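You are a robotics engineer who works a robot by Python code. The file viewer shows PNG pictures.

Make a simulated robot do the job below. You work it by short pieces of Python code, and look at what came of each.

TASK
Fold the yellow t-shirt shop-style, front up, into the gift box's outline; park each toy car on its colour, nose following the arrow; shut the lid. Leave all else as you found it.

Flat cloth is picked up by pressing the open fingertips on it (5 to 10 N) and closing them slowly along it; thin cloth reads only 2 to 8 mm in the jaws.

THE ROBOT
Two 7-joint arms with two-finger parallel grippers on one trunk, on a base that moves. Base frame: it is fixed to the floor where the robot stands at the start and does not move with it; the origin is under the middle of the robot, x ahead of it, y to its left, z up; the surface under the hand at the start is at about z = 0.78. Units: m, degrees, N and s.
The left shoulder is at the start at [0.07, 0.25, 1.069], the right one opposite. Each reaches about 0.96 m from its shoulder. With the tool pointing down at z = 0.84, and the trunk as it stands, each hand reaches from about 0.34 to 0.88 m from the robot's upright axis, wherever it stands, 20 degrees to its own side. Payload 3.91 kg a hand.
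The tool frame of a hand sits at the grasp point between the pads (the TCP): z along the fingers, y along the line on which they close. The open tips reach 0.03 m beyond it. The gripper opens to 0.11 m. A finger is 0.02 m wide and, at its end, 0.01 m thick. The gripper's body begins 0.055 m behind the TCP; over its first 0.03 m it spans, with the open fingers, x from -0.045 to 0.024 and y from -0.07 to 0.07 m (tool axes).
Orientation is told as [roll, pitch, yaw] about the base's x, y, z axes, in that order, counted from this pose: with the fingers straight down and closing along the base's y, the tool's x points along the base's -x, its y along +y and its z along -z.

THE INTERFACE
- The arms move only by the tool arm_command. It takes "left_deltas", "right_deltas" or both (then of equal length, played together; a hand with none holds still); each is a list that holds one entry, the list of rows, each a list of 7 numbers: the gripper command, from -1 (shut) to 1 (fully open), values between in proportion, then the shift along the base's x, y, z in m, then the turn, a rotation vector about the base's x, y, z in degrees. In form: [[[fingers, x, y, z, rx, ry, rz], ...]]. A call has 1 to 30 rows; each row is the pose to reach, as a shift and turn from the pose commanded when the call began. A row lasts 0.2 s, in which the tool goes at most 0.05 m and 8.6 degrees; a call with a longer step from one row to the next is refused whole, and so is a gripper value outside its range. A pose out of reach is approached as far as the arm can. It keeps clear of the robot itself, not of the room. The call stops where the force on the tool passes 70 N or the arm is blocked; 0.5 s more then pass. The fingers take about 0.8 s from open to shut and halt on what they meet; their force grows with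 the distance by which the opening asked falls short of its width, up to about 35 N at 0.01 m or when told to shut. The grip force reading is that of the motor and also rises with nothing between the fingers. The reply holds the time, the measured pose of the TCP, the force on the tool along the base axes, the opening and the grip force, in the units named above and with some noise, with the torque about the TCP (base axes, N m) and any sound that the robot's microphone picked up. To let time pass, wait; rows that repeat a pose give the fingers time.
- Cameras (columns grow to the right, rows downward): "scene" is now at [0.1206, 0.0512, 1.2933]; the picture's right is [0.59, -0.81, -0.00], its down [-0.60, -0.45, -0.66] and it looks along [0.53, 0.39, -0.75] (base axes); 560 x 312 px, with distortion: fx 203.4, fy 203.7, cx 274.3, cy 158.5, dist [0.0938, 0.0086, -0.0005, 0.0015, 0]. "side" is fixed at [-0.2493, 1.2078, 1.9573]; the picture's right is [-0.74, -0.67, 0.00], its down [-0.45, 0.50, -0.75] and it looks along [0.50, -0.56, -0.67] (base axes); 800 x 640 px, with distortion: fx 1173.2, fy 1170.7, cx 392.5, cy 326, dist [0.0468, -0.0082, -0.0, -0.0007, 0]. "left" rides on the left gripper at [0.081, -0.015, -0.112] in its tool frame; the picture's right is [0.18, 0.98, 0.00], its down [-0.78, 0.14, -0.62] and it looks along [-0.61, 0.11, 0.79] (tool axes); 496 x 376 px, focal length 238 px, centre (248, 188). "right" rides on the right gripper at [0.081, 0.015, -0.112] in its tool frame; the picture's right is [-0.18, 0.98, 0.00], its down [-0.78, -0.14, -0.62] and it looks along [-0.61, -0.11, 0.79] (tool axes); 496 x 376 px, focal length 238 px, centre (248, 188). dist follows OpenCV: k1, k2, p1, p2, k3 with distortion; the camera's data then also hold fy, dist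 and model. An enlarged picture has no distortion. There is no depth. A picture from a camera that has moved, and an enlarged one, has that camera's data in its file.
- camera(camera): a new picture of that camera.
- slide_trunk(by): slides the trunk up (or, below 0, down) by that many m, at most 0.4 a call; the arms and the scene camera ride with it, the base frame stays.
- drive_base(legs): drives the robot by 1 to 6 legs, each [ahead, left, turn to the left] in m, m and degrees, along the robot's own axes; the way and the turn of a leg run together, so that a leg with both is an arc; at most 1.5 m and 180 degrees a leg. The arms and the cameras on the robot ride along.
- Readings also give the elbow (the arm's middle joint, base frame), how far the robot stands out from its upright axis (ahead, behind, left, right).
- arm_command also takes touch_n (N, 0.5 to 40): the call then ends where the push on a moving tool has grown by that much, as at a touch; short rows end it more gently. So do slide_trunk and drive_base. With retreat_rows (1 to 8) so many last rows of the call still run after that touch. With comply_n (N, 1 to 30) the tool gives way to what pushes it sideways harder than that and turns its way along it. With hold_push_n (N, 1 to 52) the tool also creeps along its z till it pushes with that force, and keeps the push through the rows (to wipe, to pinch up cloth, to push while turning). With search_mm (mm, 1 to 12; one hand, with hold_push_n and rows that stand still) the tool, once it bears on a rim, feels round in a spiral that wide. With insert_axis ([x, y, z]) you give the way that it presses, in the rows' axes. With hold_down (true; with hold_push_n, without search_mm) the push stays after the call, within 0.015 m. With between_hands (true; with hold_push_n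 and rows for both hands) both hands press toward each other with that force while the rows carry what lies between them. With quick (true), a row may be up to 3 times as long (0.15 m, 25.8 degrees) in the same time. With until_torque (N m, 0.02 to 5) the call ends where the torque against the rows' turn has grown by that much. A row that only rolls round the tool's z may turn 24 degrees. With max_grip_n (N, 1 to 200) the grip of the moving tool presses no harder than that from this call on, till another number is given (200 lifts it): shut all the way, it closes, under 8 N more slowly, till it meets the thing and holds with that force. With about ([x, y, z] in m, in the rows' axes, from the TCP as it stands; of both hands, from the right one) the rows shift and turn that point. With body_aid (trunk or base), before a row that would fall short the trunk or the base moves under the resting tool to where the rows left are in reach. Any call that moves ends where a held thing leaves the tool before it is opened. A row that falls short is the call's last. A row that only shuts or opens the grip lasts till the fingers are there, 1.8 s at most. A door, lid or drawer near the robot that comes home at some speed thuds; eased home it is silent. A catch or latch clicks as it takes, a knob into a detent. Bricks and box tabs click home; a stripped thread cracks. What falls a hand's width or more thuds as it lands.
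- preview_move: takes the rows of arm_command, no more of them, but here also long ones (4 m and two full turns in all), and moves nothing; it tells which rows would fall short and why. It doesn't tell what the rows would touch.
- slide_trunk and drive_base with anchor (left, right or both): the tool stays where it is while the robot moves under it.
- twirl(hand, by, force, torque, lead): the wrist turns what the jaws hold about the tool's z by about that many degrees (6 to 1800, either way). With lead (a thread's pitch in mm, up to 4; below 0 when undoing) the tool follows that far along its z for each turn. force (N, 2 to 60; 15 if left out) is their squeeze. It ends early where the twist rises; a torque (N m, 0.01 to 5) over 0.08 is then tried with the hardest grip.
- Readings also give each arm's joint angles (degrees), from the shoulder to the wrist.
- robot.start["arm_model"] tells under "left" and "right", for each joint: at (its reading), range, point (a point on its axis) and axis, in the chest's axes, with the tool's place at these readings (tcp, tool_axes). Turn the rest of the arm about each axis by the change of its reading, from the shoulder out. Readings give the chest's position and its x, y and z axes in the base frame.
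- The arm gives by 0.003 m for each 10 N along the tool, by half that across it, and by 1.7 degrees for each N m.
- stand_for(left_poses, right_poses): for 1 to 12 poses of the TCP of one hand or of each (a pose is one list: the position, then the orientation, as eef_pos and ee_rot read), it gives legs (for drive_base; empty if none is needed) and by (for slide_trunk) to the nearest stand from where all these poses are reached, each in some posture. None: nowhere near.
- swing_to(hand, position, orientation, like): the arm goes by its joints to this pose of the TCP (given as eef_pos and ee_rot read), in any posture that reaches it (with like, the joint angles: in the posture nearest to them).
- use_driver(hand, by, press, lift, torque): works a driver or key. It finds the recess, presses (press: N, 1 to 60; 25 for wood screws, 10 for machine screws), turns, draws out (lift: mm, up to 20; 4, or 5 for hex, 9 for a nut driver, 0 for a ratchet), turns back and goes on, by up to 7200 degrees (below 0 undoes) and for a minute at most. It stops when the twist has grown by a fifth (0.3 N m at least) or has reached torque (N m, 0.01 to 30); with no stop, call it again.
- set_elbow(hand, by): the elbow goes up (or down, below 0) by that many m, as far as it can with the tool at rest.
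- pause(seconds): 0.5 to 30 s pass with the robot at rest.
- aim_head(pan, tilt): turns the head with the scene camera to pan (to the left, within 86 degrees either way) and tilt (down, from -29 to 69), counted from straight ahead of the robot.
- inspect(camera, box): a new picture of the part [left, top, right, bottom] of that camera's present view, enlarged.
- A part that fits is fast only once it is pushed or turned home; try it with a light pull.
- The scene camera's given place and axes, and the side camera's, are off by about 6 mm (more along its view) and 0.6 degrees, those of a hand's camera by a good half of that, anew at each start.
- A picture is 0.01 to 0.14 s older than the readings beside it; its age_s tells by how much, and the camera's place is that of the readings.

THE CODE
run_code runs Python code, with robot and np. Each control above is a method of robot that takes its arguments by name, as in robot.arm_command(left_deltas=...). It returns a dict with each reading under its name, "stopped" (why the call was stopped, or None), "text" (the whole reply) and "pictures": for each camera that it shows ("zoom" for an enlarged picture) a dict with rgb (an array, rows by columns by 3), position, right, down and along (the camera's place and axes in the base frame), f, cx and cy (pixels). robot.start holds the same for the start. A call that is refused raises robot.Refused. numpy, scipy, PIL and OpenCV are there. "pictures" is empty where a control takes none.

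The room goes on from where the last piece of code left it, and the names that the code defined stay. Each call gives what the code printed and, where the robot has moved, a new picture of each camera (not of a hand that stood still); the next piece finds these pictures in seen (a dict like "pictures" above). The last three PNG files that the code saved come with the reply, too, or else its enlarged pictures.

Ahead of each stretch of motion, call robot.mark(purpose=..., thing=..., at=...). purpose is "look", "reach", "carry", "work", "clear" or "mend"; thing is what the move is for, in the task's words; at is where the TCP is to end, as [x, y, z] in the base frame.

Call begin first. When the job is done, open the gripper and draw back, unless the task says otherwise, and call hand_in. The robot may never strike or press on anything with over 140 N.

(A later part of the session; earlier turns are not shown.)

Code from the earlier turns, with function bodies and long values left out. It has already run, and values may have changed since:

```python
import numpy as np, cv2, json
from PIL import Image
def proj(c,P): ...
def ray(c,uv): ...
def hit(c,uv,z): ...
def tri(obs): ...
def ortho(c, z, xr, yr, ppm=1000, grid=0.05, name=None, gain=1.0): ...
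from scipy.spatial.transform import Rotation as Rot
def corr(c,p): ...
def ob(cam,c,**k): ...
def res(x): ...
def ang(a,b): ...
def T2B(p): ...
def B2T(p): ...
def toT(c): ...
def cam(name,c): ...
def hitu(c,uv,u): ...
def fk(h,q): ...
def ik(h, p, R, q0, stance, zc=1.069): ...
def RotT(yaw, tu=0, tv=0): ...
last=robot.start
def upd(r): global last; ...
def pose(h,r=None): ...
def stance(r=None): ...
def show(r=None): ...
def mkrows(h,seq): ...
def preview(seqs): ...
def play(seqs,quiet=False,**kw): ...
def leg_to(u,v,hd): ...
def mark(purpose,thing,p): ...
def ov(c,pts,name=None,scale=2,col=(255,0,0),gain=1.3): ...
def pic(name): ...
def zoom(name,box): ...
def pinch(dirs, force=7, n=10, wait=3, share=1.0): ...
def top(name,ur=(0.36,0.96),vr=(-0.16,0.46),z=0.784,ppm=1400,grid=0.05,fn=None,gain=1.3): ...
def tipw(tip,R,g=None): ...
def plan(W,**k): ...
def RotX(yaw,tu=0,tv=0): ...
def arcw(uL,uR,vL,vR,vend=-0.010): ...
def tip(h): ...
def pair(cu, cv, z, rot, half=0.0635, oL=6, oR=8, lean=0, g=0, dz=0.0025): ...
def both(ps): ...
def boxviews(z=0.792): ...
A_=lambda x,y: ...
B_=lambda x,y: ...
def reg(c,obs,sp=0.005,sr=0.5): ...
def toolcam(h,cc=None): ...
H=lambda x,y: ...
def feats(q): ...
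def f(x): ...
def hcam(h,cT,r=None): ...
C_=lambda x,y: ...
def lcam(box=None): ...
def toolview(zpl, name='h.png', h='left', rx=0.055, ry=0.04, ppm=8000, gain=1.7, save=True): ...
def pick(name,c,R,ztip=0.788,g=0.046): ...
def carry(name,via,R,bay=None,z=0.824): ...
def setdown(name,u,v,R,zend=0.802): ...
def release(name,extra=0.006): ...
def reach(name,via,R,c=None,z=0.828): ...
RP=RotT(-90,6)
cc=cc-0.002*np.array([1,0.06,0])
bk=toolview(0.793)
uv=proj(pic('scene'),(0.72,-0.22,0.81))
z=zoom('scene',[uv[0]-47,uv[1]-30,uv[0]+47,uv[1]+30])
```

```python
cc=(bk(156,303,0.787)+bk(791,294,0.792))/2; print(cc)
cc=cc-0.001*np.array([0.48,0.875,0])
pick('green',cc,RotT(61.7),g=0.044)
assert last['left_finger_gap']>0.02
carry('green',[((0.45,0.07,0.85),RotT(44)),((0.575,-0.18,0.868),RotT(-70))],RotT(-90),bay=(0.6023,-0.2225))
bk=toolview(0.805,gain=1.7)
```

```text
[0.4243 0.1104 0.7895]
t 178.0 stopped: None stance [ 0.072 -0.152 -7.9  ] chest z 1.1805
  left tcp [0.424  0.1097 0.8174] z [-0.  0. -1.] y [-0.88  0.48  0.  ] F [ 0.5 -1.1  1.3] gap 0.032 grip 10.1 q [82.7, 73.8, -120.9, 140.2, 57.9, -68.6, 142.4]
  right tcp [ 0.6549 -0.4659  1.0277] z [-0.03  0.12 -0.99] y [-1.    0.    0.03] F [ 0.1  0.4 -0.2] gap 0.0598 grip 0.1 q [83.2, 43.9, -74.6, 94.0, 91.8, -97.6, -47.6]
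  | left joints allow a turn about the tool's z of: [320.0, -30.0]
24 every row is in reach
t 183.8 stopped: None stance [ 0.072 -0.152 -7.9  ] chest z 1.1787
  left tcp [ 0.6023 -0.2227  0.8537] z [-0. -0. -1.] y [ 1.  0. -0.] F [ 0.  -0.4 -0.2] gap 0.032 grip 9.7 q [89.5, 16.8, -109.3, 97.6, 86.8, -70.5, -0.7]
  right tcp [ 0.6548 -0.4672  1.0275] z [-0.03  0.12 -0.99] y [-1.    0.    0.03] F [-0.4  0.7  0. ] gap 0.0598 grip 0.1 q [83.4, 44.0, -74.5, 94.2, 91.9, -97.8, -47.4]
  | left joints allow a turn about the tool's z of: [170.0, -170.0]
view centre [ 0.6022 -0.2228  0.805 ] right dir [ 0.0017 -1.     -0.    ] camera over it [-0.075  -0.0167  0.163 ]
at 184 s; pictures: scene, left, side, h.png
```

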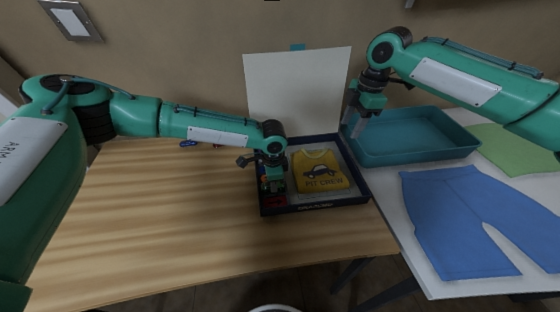

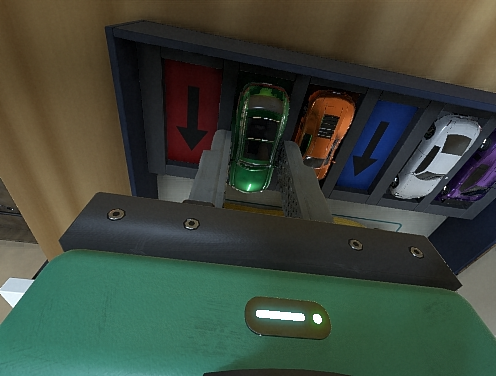

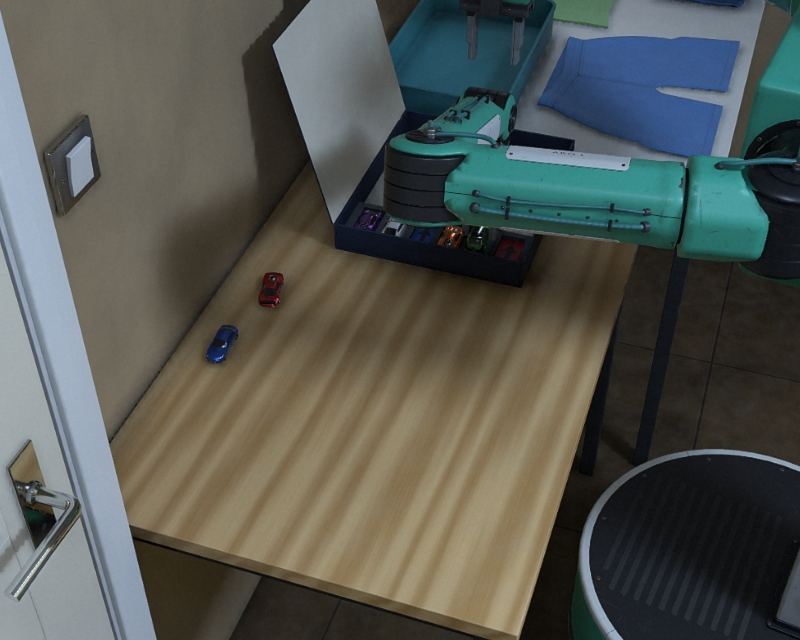

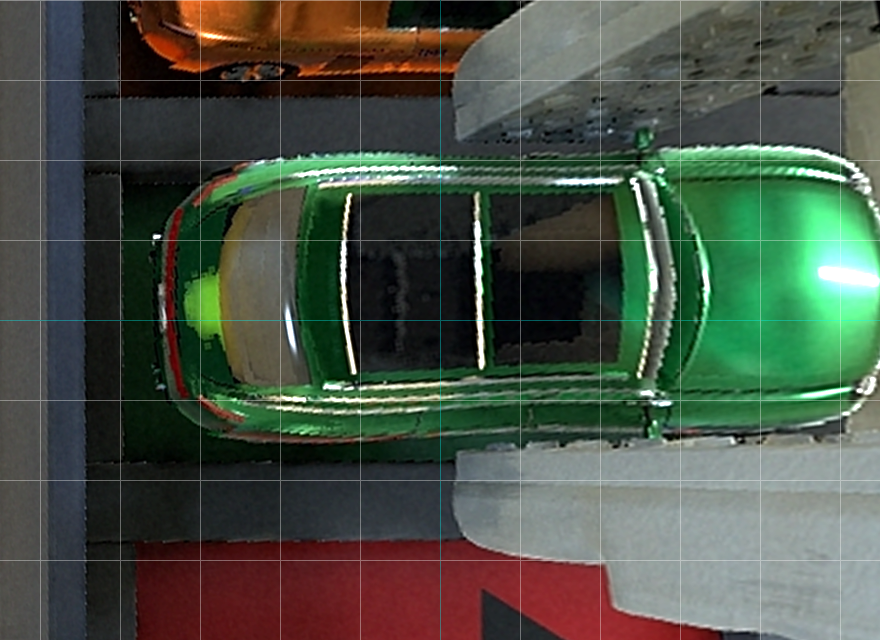

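```python
setdown('green',0.6023,-0.2245,RotT(-90.9))
bk=toolview(0.805,name='h2.png',gain=1.7)
assert tip('left')[2]<0.8075
release('green',extra=0.005)
reach('blue',[((0.65,-0.15,0.872),RotT(-90,1)),((0.86,0.085,0.858),RotT(-87,6))],RotT(-86.6,6),c=(0.897,0.104),z=0.828)
bk=toolview(0.792)
uv=proj(pic('scene'),(0.66,-0.22,0.81)); z=zoom('scene',[uv[0]-55,uv[1]-36,uv[0]+55,uv[1]+36]); Image.fromarray(z['rgb']).save('h3.png')
```

```text
t 185.9 stopped: stopped in row 6 (left hand): the force on the tool changed by as much as was asked; the commanded pose now lies on the row's line, as far along as the tool got stance [ 0.072 -0.152 -7.9  ] chest z 1.1828
  left tcp [ 0.6018 -0.2238  0.834 ] z [-0.    0.01 -1.  ] y [ 1.   -0.02 -0.  ] F [-0.1 -0.3 -0.1] gap 0.032 grip 10.4 q [87.5, 15.8, -110.5, 96.0, 85.0, -69.5, -1.6]
  right tcp [ 0.655  -0.467   1.0278] z [-0.03  0.12 -0.99] y [-1.    0.    0.03] F [-0.3  0.4 -0.2] gap 0.0598 grip 0.0 q [83.0, 44.0, -74.7, 94.2, 91.7, -97.4, -47.4]
  | left joints allow a turn about the tool's z of: [170.0, -170.0]
  | stopped in row 6 (left hand): the force on the tool changed by as much as was asked; the commanded pose now lies on the row's line, as far along as the tool got
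tip [ 0.6017 -0.2237  0.804 ]
view centre [ 0.6017 -0.2237  0.805 ] right dir [-0.0157 -0.9999 -0.    ] camera over it [-0.0735 -0.0168  0.144 ]
15 every row is in reach
t 191.8 stopped: None stance [ 0.072 -0.152 -7.9  ] chest z 1.1839
  left tcp [0.8946 0.1036 0.8582] z [ 0.11 -0.   -0.99] y [0.99 0.06 0.11] F [ 0.6 -0.3  0. ] gap 0.052 grip 0.1 q [85.7, 34.0, -105.6, 53.1, 95.2, -67.5, -59.7]
  right tcp [ 0.6553 -0.4662  1.0281] z [-0.03  0.12 -0.99] y [-1.    0.    0.03] F [-0.2  0.6  0.1] gap 0.0598 grip 0.1 q [83.0, 44.0, -74.7, 94.3, 91.6, -97.3, -47.4]
  | left joints allow a turn about the tool's z of: [110.0, -230.0]
view centre [0.8978 0.1035 0.792 ] right dir [ 0.0558 -0.9984 -0.    ] camera over it [-0.0757 -0.0322  0.1773]
at 192 s; pictures: scene, left, side, h2.png, h.png, h3.png
```

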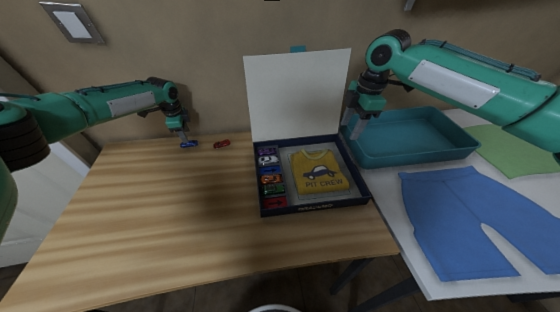

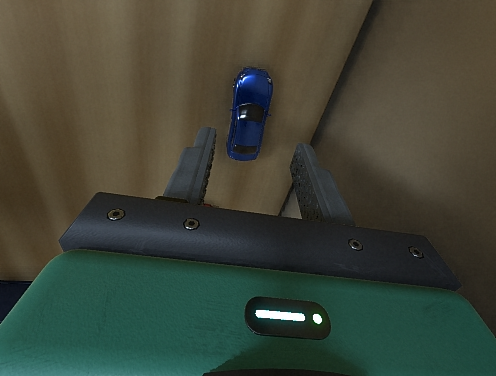

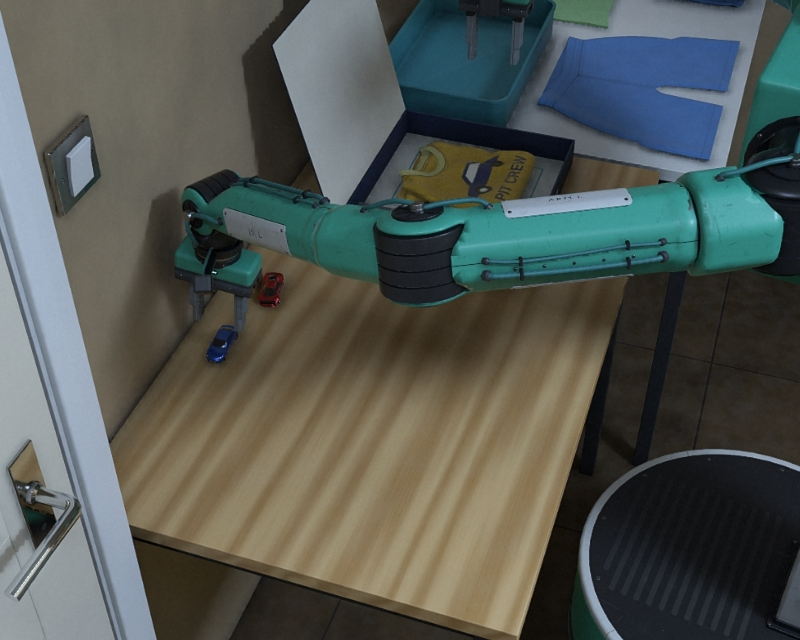

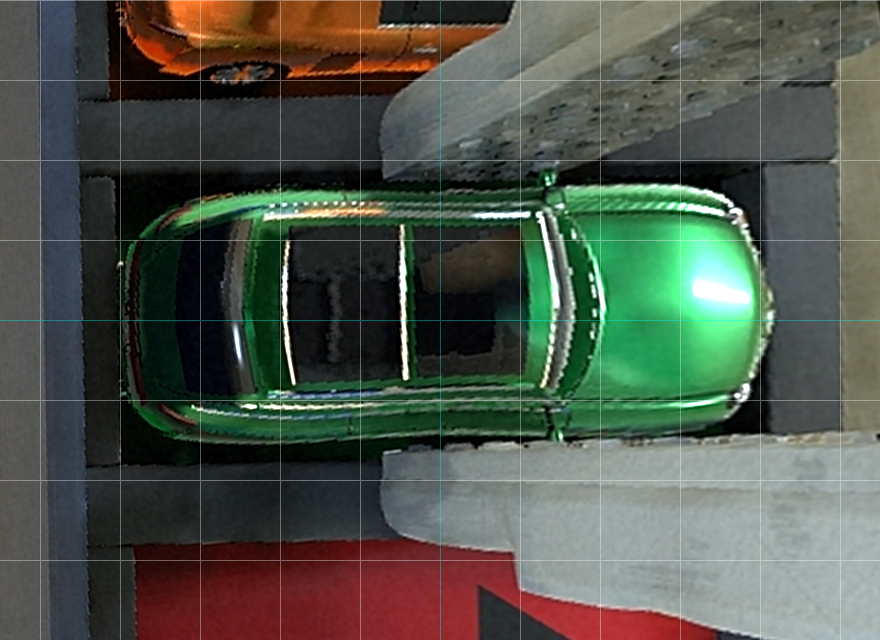

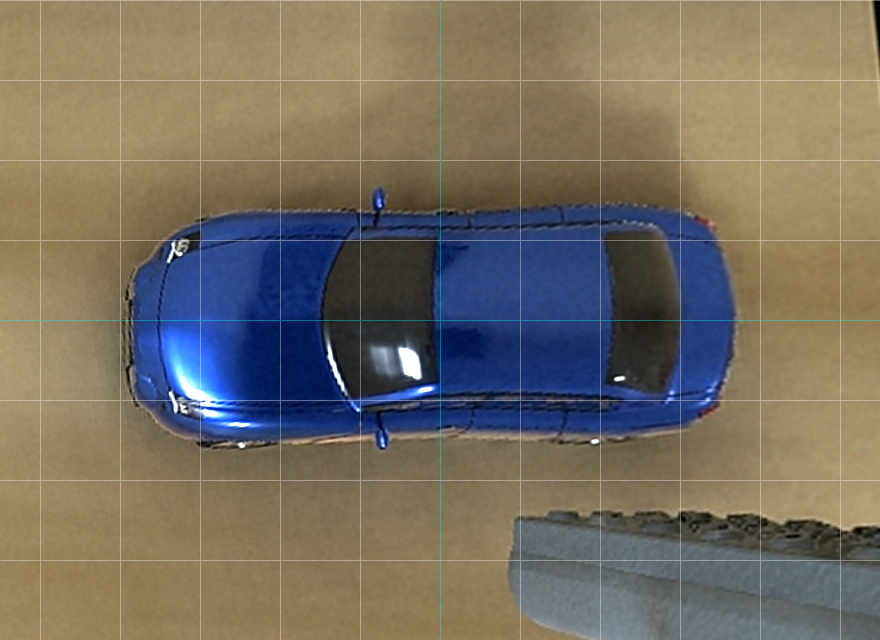

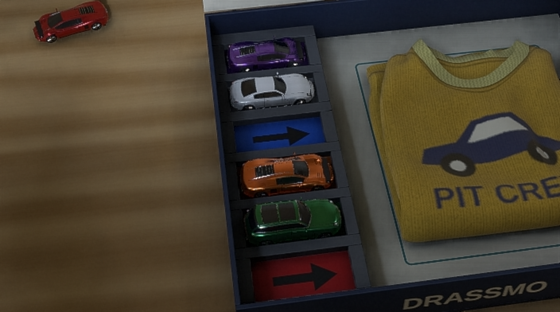

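```python
cc=(bk(123,332,0.786)+bk(736,316,0.793))/2; print(cc)
pick('blue',cc,RotT(-86.2,4),g=0.042,ztip=0.7885)
assert last['left_finger_gap']>0.02
carry('blue',[((0.86,0.08,0.85),RotT(-66,3)),((0.715,-0.17,0.868),RotT(70))],RotT(90),bay=(0.6964,-0.2225))
bk=toolview(0.805,gain=1.7)
```

```text
[0.8977 0.1045 0.7895]
t 194.6 stopped: None stance [ 0.072 -0.152 -7.9  ] chest z 1.1839
  left tcp [0.8951 0.1042 0.8182] z [ 0.07  0.   -1.  ] y [1.   0.07 0.07] F [ 0.5 -0.4  0.6] gap 0.0304 grip 9.9 q [81.5, 30.9, -104.3, 46.7, 95.7, -67.5, -62.4]
  right tcp [ 0.6553 -0.4662  1.0281] z [-0.03  0.12 -0.99] y [-1.    0.    0.03] F [-0.2  0.4  0.2] gap 0.0598 grip 0.1 q [83.0, 44.0, -74.7, 94.3, 91.6, -97.3, -47.4]
  | left joints allow a turn about the tool's z of: [100.0, -240.0]
28 every row is in reach
t 201.3 stopped: None stance [ 0.072 -0.152 -7.9  ] chest z 1.1837
  left tcp [ 0.6966 -0.222   0.854 ] z [-0.  0. -1.] y [-1.  0.  0.] F [ 0.3 -0.5 -0.4] gap 0.0304 grip 9.2 q [91.0, 13.1, -112.5, 80.0, 94.9, -68.4, 163.4]
  right tcp [ 0.655  -0.4672  1.0277] z [-0.03  0.12 -0.99] y [-1.    0.    0.03] F [-0.4  0.4 -0.1] gap 0.0598 grip 0.1 q [83.0, 44.0, -74.7, 94.3, 91.7, -97.4, -47.4]
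  | left joints allow a turn about the tool's z of: [330.0, -10.0]
view centre [ 0.6965 -0.2219  0.805 ] right dir [ 0.0017  1.     -0.    ] camera over it [-0.0729 -0.016   0.1631]
at 201 s; pictures: scene, left, side, h.png
```

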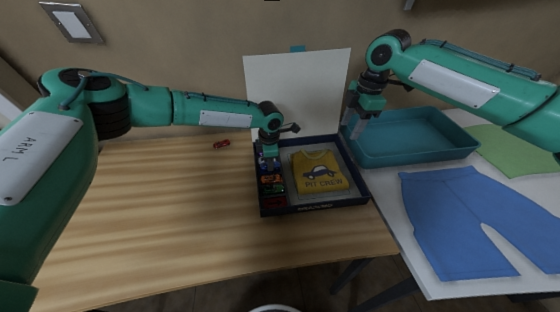

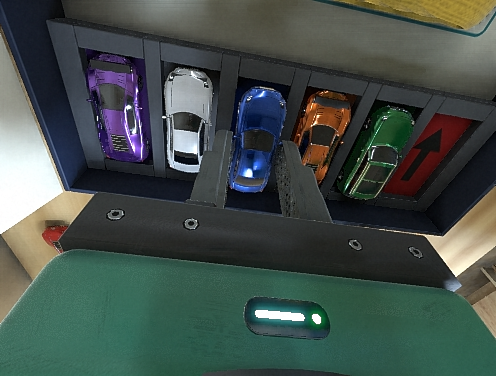

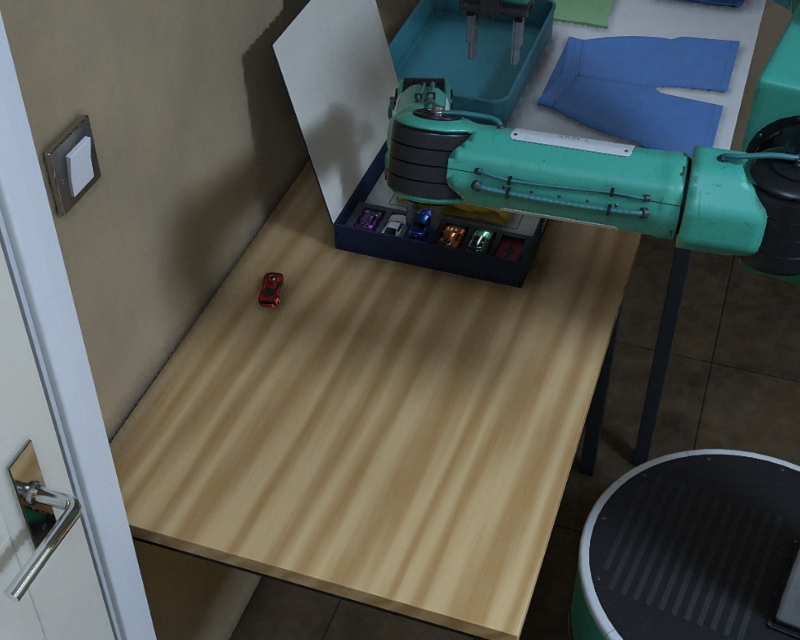

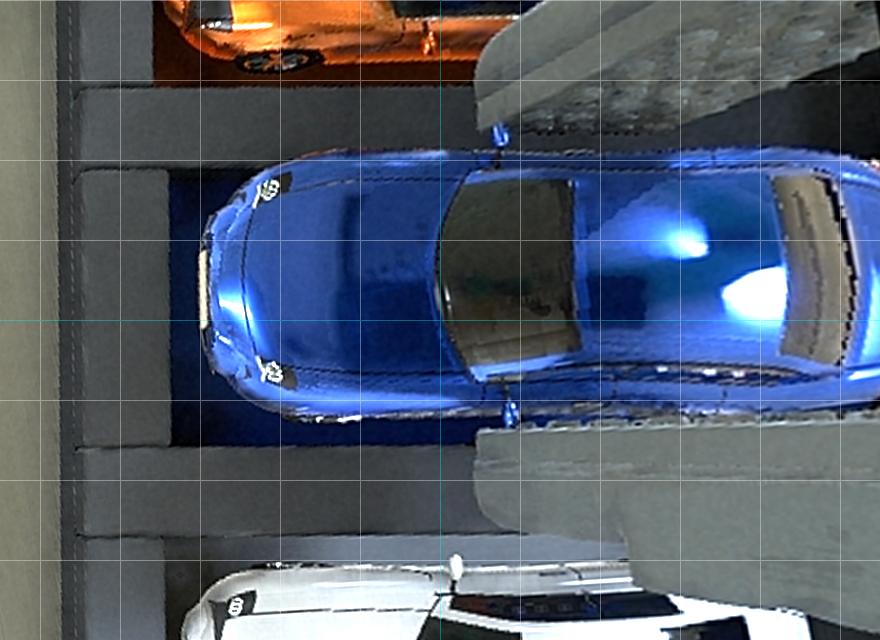

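```python
setdown('blue',0.6965,-0.2191,RotT(89.3))
bk=toolview(0.805,name='h2.png',gain=1.7)
assert tip('left')[2]<0.8075
release('blue',extra=0.005)
reach('red',[((0.715,-0.13,0.874),RotT(94)),((0.82,-0.04,0.868),RotT(102,2))],RotT(104.5,2),c=(0.878,-0.034),z=0.83)
bk=toolview(0.791)
uv=proj(pic('scene'),(0.66,-0.22,0.81)); z=zoom('scene',[uv[0]-55,uv[1]-36,uv[0]+55,uv[1]+36]); Image.fromarray(z['rgb']).save('h3.png')
```

```text
t 203.3 stopped: stopped in row 6 (left hand): the force on the tool changed by as much as was asked; the commanded pose now lies on the row's line, as far along as the tool got stance [ 0.072 -0.152 -7.9  ] chest z 1.1837
  left tcp [ 0.6967 -0.2191  0.8343] z [ 0.   -0.01 -1.  ] y [-1.    0.01 -0.  ] F [-0.1 -0.1  0.2] gap 0.0306 grip 10.2 q [89.1, 13.3, -112.9, 79.6, 93.1, -66.7, 162.9]
  right tcp [ 0.6551 -0.4671  1.0275] z [-0.03  0.12 -0.99] y [-1.    0.    0.03] F [-0.5  0.4  0. ] gap 0.0598 grip 0.0 q [83.0, 44.0, -74.7, 94.3, 91.7, -97.4, -47.4]
  | left joints allow a turn about the tool's z of: [330.0, -10.0]
  | stopped in row 6 (left hand): the force on the tool changed by as much as was asked; the commanded pose now lies on the row's line, as far along as the tool got
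tip [ 0.6968 -0.2193  0.8043]
view centre [ 0.6968 -0.2193  0.805 ] right dir [ 0.0105  0.9999 -0.    ] camera over it [-0.0716 -0.0151  0.144 ]
11 every row is in reach
t 207.9 stopped: None stance [ 0.072 -0.152 -7.9  ] chest z 1.1827
  left tcp [ 0.8766 -0.0338  0.8596] z [ 0.04  0.   -1.  ] y [-0.97 -0.25 -0.03] F [-0.1 -0.1 -0.1] gap 0.0506 grip 0.1 q [87.9, 21.2, -110.6, 51.2, 100.6, -70.5, 140.9]
  right tcp [ 0.6549 -0.4666  1.028 ] z [-0.03  0.12 -0.99] y [-1.    0.    0.03] F [-0.1  0.3 -0.1] gap 0.0598 grip 0.0 q [83.1, 44.1, -74.7, 94.3, 91.7, -97.5, -47.4]
  | left joints allow a turn about the tool's z of: [310.0, -30.0]
view centre [ 0.8776 -0.0337  0.791 ] right dir [-0.247  0.969 -0.   ] camera over it [-0.0715 -0.011   0.1838]
at 208 s; pictures: scene, left, side, h2.png, h.png, h3.png
```

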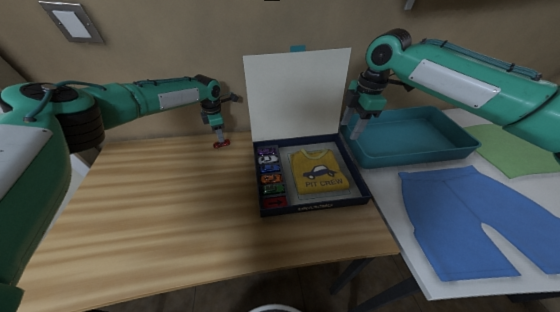

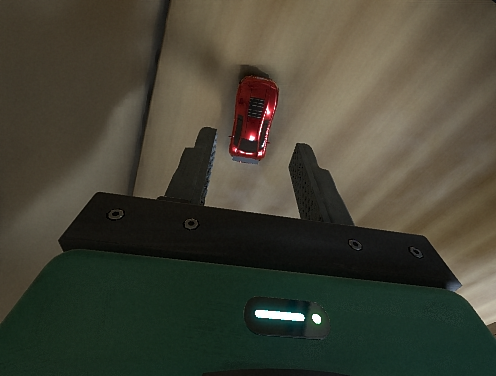

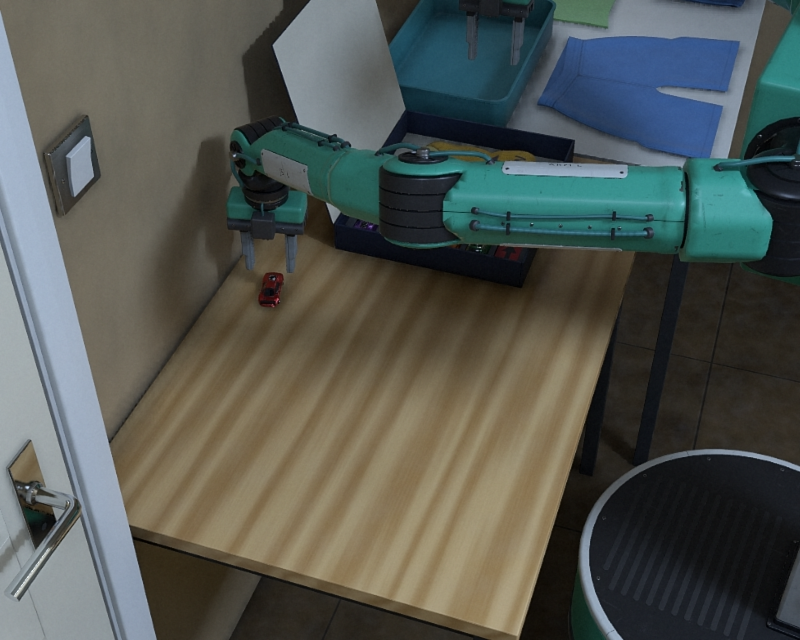

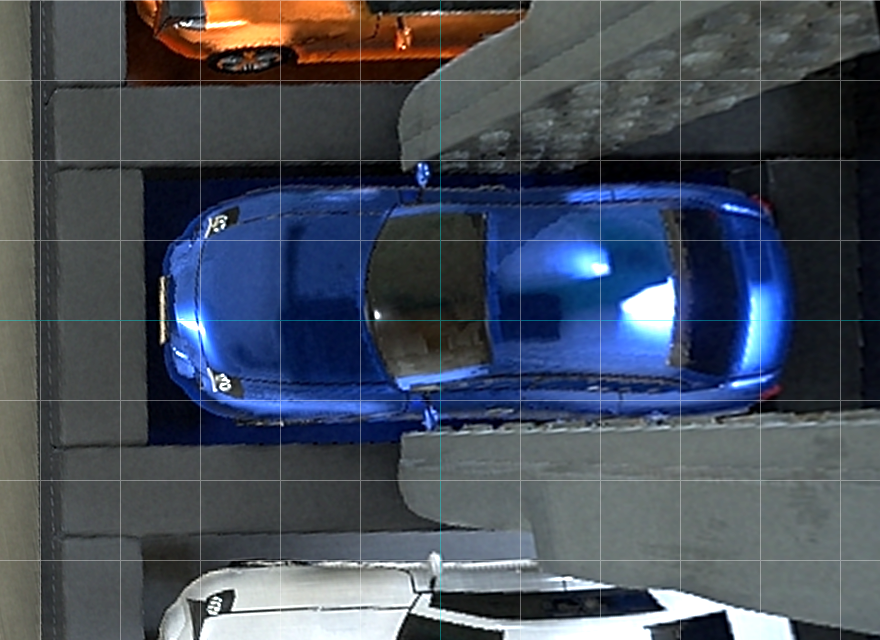

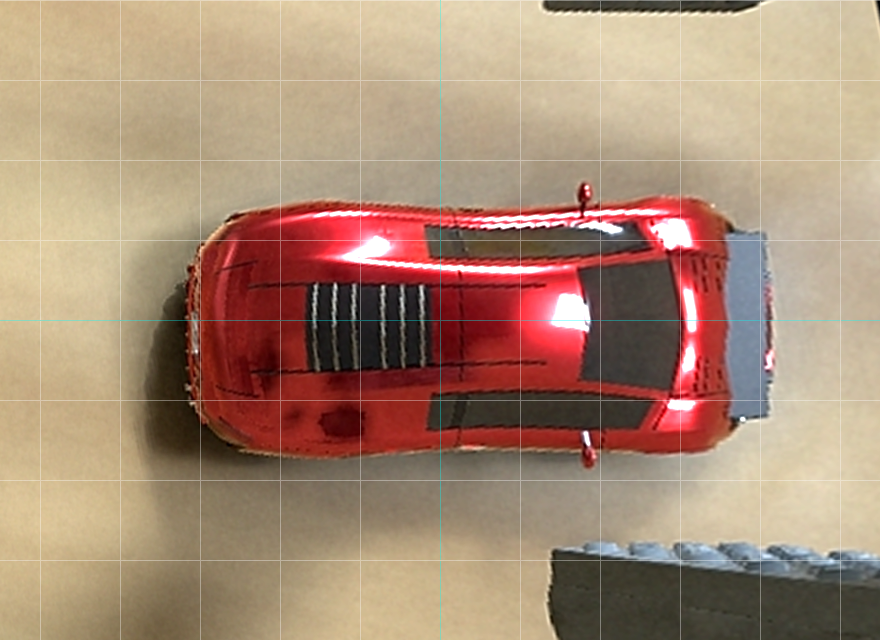

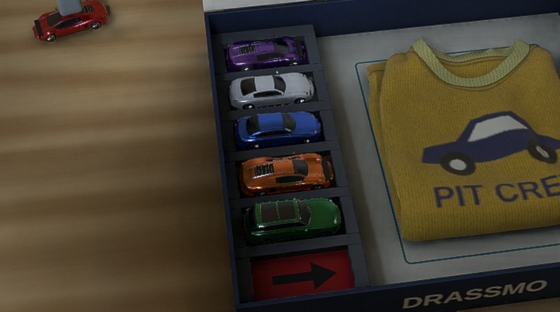

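```python
cc=bk(440+0.003*8000,320+0.0025*8000); print(cc)
pick('red',cc,RotT(104.9,1),g=0.046)
assert last['left_finger_gap']>0.02
carry('red',[((0.83,-0.04,0.85),RotT(84,1)),((0.585,-0.185,0.868),RotT(-70))],RotT(-90),bay=(0.5556,-0.2228),z=0.828)
bk=toolview(0.805,gain=1.9)
```

```text
[ 0.8793 -0.0302  0.791 ]
t 211.5 stopped: None stance [ 0.072 -0.152 -7.9  ] chest z 1.1828
  left tcp [ 0.8794 -0.0303  0.8176] z [ 0.01 -0.   -1.  ] y [-0.96 -0.26 -0.01] F [ 0.4 -0.6  0.7] gap 0.0338 grip 9.6 q [83.3, 19.0, -109.3, 45.1, 100.4, -69.5, 138.4]
  right tcp [ 0.6552 -0.4666  1.0279] z [-0.03  0.12 -0.99] y [-1.    0.    0.03] F [-0.3  0.4 -0.1] gap 0.0598 grip 0.0 q [83.1, 44.0, -74.7, 94.3, 91.7, -97.4, -47.4]
  | left joints allow a turn about the tool's z of: [310.0, -30.0]
30 left hand would fall short: row 27, 28, 29, 30 (row 27: joint 6, 7 at its end (1 is at the shoulder); short by 0.013 m and 184.0 degrees; another posture of the arm reaches the last pose; with body_aid the robot looks for a place from which the rows are in reach)
Traceback (most recent call last):
  File "code73", line 5, in <module>
    carry('red',[((0.83,-0.04,0.85),RotT(84,1)),((0.585,-0.185,0.868),RotT(-70))],RotT(-90),bay=(0.5556,-0.2228),z=0.828)
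    ~~~~~^^^^^^^^^^^^^^^^^^^^^^^^^^^^^^^^^^^^^^^^^^^^^^^^^^^^^^^^^^^^^^^^^^^^^^^^^^^^^^^^^^^^^^^^^^^^^^^^^^^^^^^^^^^^^^^^
  File "code61", line 12, in carry
    pv=preview(sq); print(len(sq['left']),pv); assert 'every row' in pv
                                                      ^^^^^^^^^^^^^^^^^
AssertionError
at 211 s; pictures: scene, left, side
```

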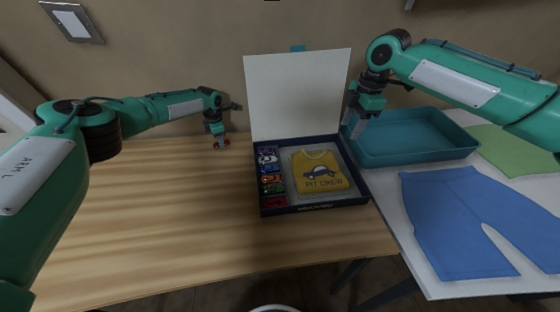

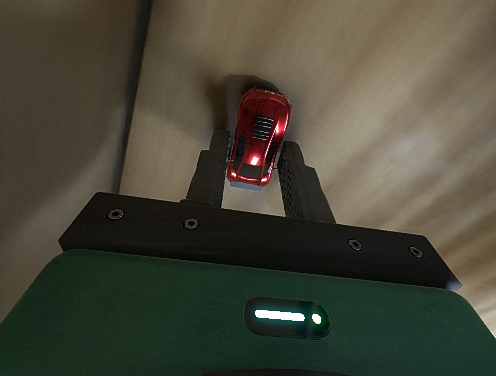

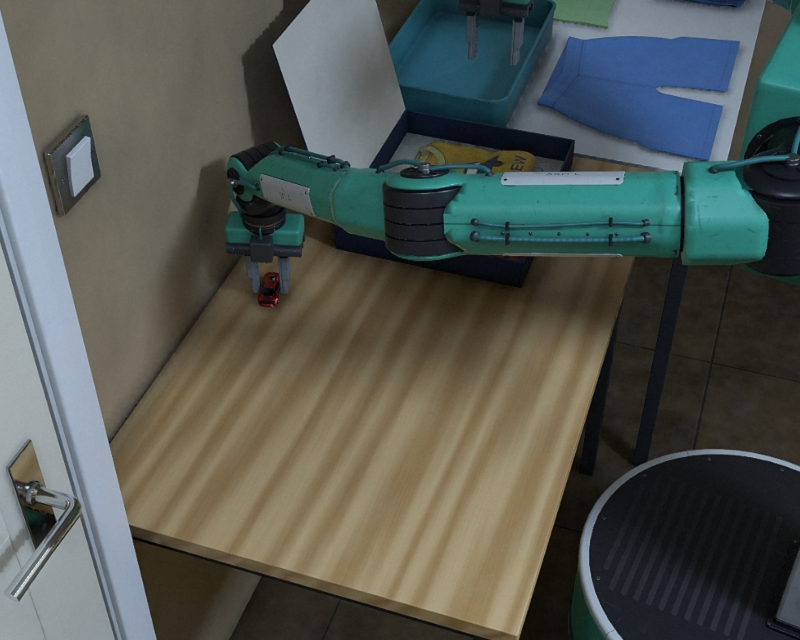

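```python
def mkrows(h,seq):
    p0,Rr=pose(h); rows=[]; prev=np.zeros(3)
    for p,R,g in seq:
        rv=Rot.from_matrix(R@Rr.T).as_rotvec(degrees=True); n=np.linalg.norm(rv)
        if n>1e-6:
            alt=rv*(1-360/n)
            if np.linalg.norm(alt-prev)<np.linalg.norm(rv-prev): rv=alt
        prev=rv
        rows.append([float(np.clip(g/0.055-1,-1,1))]+list(map(float,T2B(np.asarray(p)-p0)))+list(map(float,T2B(rv))))
    return [rows]
carry('red',[((0.83,-0.04,0.85),RotT(84,1)),((0.585,-0.185,0.868),RotT(-70))],RotT(-90),bay=(0.5556,-0.2228),z=0.828)
bk=toolview(0.805,gain=1.9)
```

```text
30 every row is in reach
t 217.9 stopped: None stance [ 0.072 -0.152 -7.9  ] chest z 1.188
  left tcp [ 0.5551 -0.2233  0.8579] z [-0.01  0.01 -1.  ] y [ 1.    0.   -0.01] F [ 0.1 -0.6 -0.5] gap 0.0338 grip 10.5 q [90.3, 15.9, -111.4, 104.3, 84.9, -69.5, 7.0]
  right tcp [ 0.6551 -0.4671  1.0277] z [-0.03  0.12 -0.99] y [-1.    0.    0.03] F [-0.3  0.6  0.2] gap 0.0598 grip 0.0 q [82.6, 44.0, -74.9, 94.3, 91.4, -97.0, -47.5]
  | left joints allow a turn about the tool's z of: [170.0, -170.0]
view centre [ 0.5549 -0.2232  0.805 ] right dir [ 0. -1. -0.] camera over it [-0.0735 -0.0164  0.168 ]
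at 218 s; pictures: scene, left, side, h.png
```

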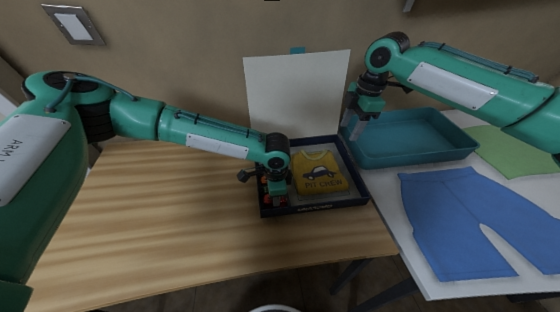

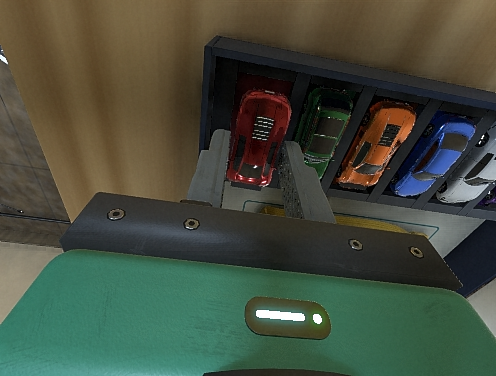

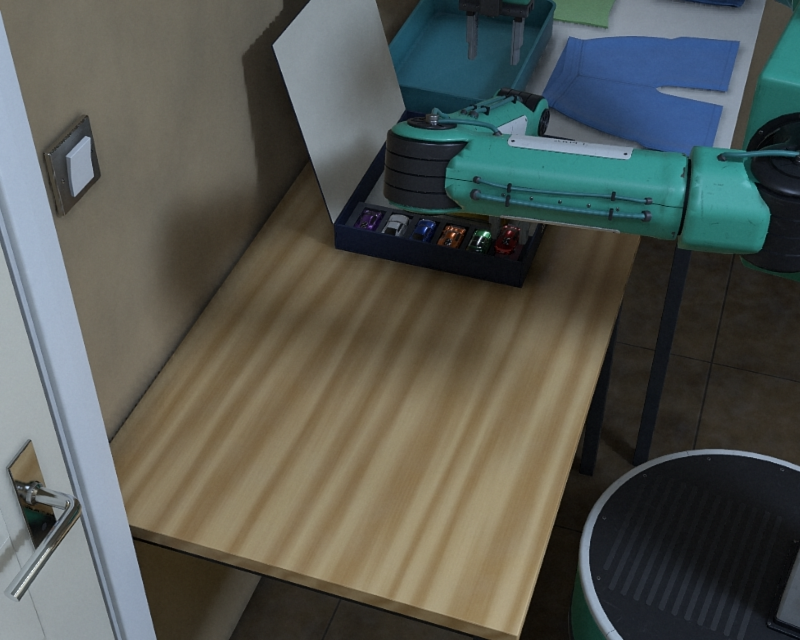

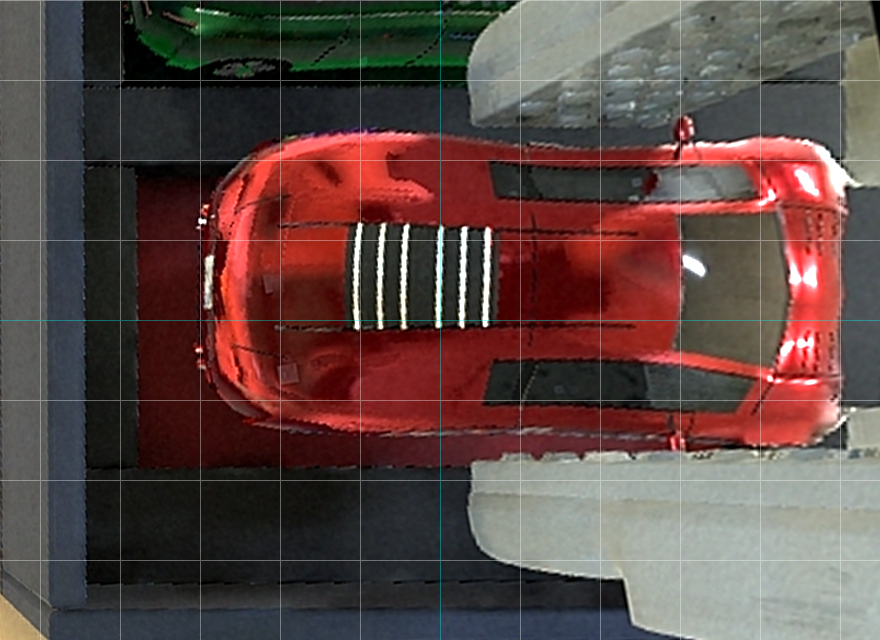

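```python
setdown('red',0.5548,-0.2231,RotT(-89.1))
bk=toolview(0.805,name='h2.png',gain=1.9)
assert tip('left')[2]<0.8075
p,R=pose('left'); g=last['left_finger_gap']+0.0045
mark('clear','red toy car',p+(0,0,0.08))
play({'left':[(p+(0.0005,0,0.001),R,g),(p+(0.001,0,0.002),R,g)]+[(p+(0.001,0,d),R,g) for d in(0.009,0.023,0.045,0.07,0.085)]})
cl=lcam([60,0,496,215]); im=ortho(cl,0.808,(0.51,0.83),(-0.285,-0.16),ppm=4000,grid=None,gain=2.0); Image.fromarray(np.rot90(im,-1)).save('h.png')
s=zoom('scene',[238,35,380,130]); Image.fromarray(s['rgb']).save('h3.png')
```

```text
t 220.1 stopped: stopped in row 6 (left hand): the force on the tool changed by as much as was asked; the commanded pose now lies on the row's line, as far along as the tool got stance [ 0.072 -0.152 -7.9  ] chest z 1.188
  left tcp [ 0.5539 -0.223   0.8333] z [ 0. -0. -1.] y [1.   0.02 0.  ] F [ 0.1 -0.5 -0.5] gap 0.0338 grip 10.5 q [87.9, 15.6, -112.5, 103.3, 82.0, -67.9, 8.4]
  right tcp [ 0.6552 -0.4671  1.0277] z [-0.03  0.12 -0.99] y [-1.    0.    0.03] F [-0.3  0.6  0.3] gap 0.0598 grip 0.0 q [82.6, 44.0, -74.9, 94.3, 91.4, -97.0, -47.5]
  | left joints allow a turn about the tool's z of: [180.0, -170.0]
  | stopped in row 6 (left hand): the force on the tool changed by as much as was asked; the commanded pose now lies on the row's line, as far along as the tool got
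tip [ 0.5539 -0.2231  0.8033]
view centre [ 0.5539 -0.2231  0.805 ] right dir [ 0.0175 -0.9998 -0.    ] camera over it [-0.0745 -0.0171  0.1425]
t 222.1 stopped: None stance [ 0.072 -0.152 -7.9  ] chest z 1.1871
  left tcp [ 0.5556 -0.2229  0.9182] z [-0. -0. -1.] y [ 1.    0.02 -0.  ] F [ 0.3 -0.1  0. ] gap 0.038 grip 0.0 q [95.0, 17.6, -107.2, 107.1, 89.8, -73.5, 7.6]
  right tcp [ 0.6552 -0.467   1.0278] z [-0.03  0.12 -0.99] y [-1.    0.    0.03] F [-0.1  0.5  0.3] gap 0.0598 grip 0.1 q [82.7, 44.0, -74.8, 94.2, 91.4, -97.1, -47.5]
  | left joints allow a turn about the tool's z of: [170.0, -160.0]
at 222 s; pictures: scene, left, side, h2.png, h.png, h3.png
```

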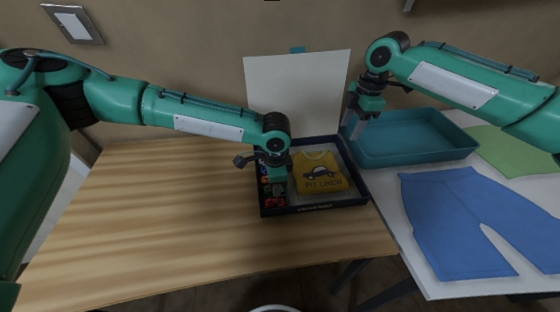

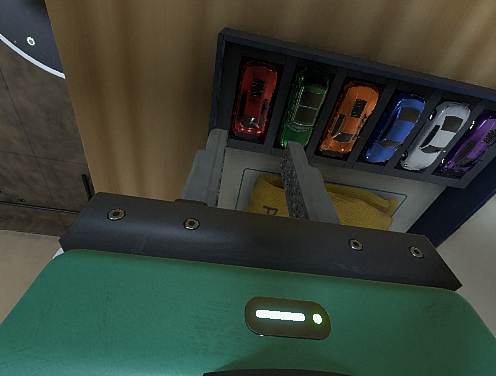

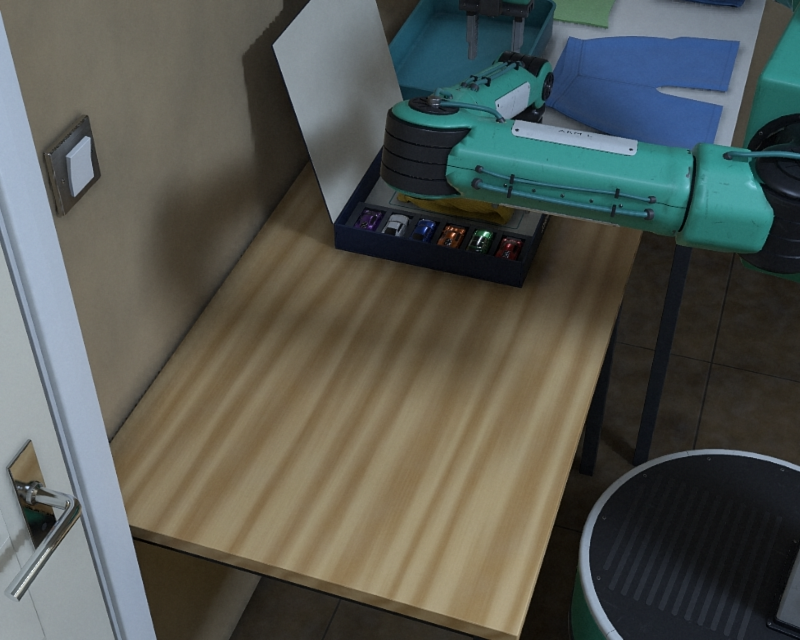

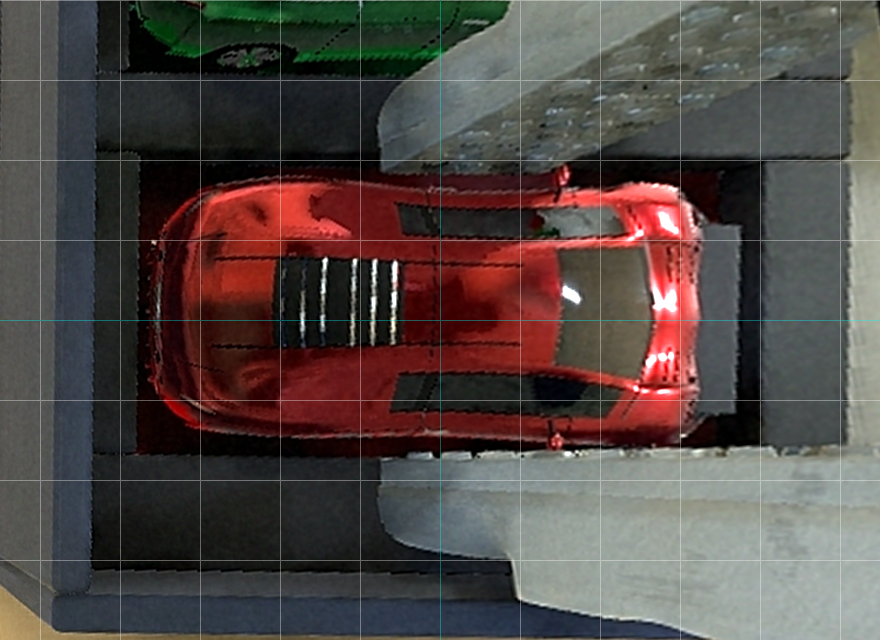

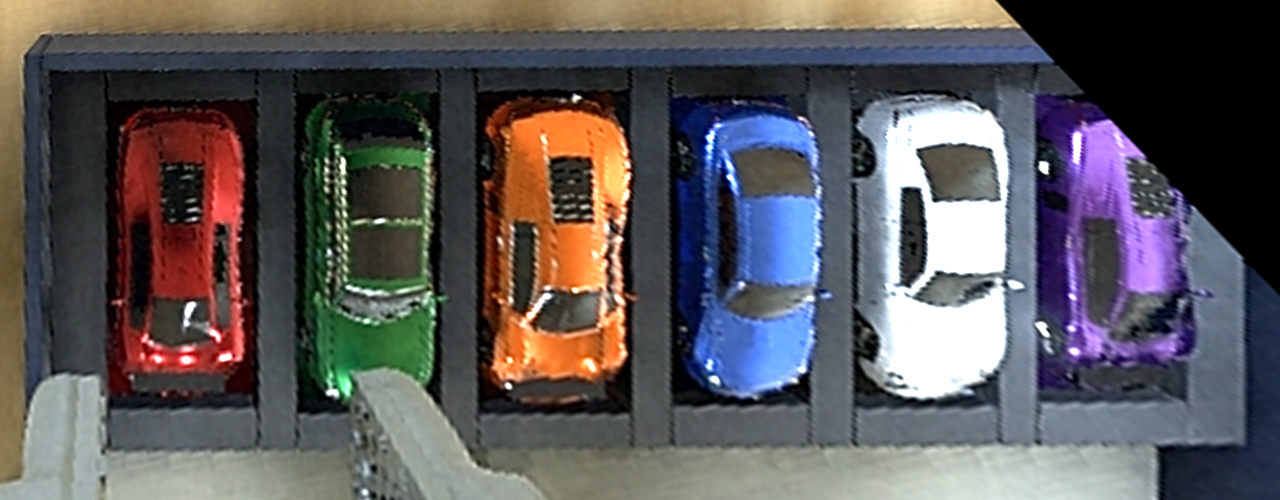

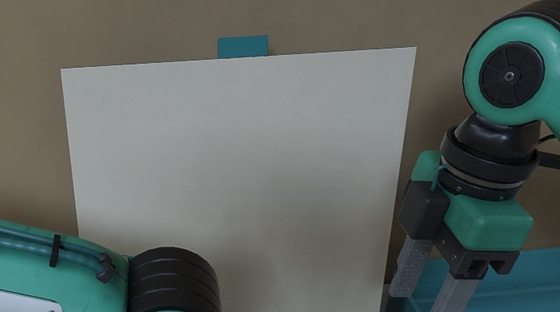

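```python
t1=zoom('scene',[275,35,320,65]); sd=pic('side')
zl=zoom('side',[262,0,420,255])
def hitplane(c,uv,p0,n):
    o,d=ray(c,uv); return o+d*((np.array(p0)-o)@n)/(d@n)
HG=np.array([0.8266,-0.349,0.832]); er=np.array([0.0795,0,0.3007]); LR=np.linalg.norm(er); er/=LR; nn=np.array([-er[2],0,er[0]]); print(LR,np.degrees(np.arctan2(er[0],er[2])))
print('corner',tri([(zl,(229,113)),(s,(61,69))]))
for n,uv in dict(TL=(61,69),TR=(416,47),tabTL=(218,38),tabTR=(268,35),tabBL=(219,58),tabBR=(268,55)).items():
    p=hitplane(s,uv,HG,nn); print(n,p,'radius',(p-HG)@er)
Image.fromarray(t1['rgb']).save('h.png')
sh=zoom('side',[310,195,375,260]); Image.fromarray(sh['rgb']).save('h2.png')
sh2=zoom('side',[262,10,330,75]); Image.fromarray(sh2['rgb']).save('h3.png')
```

```text
0.31103173471528595 14.80919586016052
corner (array([ 0.906 , -0.1679,  1.1324]), [0.0003, 0.0003])
TL [ 0.9059 -0.1678  1.1321] radius 0.3103957998382199
TR [ 0.9057 -0.5259  1.1311] radius 0.30934595911399876
tabTL [ 0.9106 -0.322   1.1497] radius 0.32858264313628954
tabTR [ 0.9106 -0.3718  1.1496] radius 0.3284732937343426
tabBL [ 0.9061 -0.323   1.1327] radius 0.31101500046434993
tabBR [ 0.9061 -0.3725  1.1325] radius 0.31084435615850237
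at 222 s; pictures: h.png, h2.png, h3.png
```

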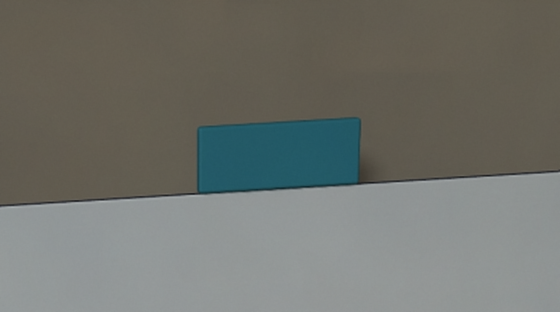

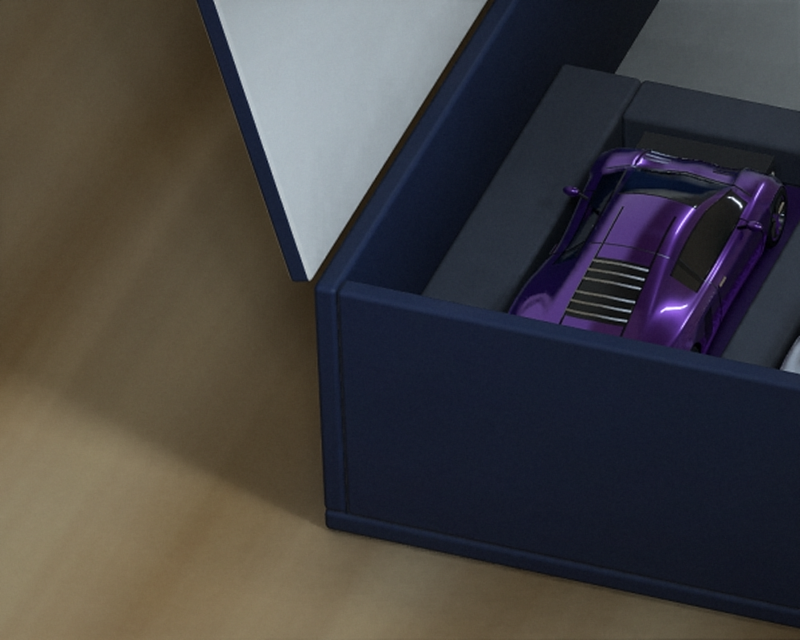

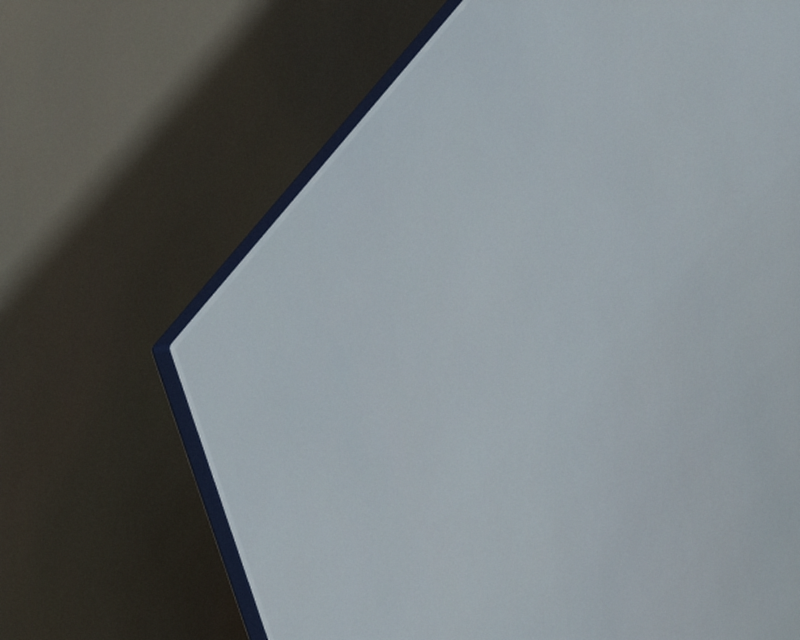

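```python
sc=pic('scene'); z=zoom('scene',[360,0,560,110])
for uv in[(405,10),(412,3),(470,8)]: print([np.round(hitu(sc,uv,u),3) for u in(0.96,0.85,0.78)])
HU,HZ=0.828,0.8315+0.002; LV=-0.347; RE=0.329
def lidw(al,t,d,g,lift=0.0):
    a,tt=np.radians(al),np.radians(t)
    E=np.array([HU+RE*np.sin(a)+0.0015*np.cos(a),LV,HZ+RE*np.cos(a)-0.0015*np.sin(a)])
    zt=np.array([np.sin(tt),0,-np.cos(tt)]); n=np.array([np.cos(tt),0,np.sin(tt)])
    return tipw(E+d*zt-max(d,0)*np.tan(a+tt)/2*n+(0,0,lift),RotT(90,t),g)
def tilt(al): return 22+(14.8-al)*40/104.8
app=[tipw((0.74,-0.41,1.11),RotT(90,10,4),0.045),tipw((0.85,-0.355,1.175),RotT(90,20),0.04),lidw(14.8,22,-0.015,0.036)]
arcL=[lidw(14.8,22,0.022,0.026)]+[lidw(al,tilt(al),0.022,0.02) for al in np.arange(5,-86,-10)]+[lidw(-90,62,0.012,0.016)]
print(preview({'right':app+arcL}))
```

```text
[array([ 0.96 , -0.697,  1.204]), array([ 0.85 , -0.621,  1.235]), array([ 0.78 , -0.572,  1.254])]
[array([ 0.96 , -0.71 ,  1.219]), array([ 0.85 , -0.632,  1.248]), array([ 0.78 , -0.582,  1.266])]
[array([ 0.96 , -0.911,  1.185]), array([ 0.85 , -0.803,  1.219]), array([ 0.78 , -0.735,  1.24 ])]
every row is in reach
at 222 s; pictures: scene, side, 367_zoom.png
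```

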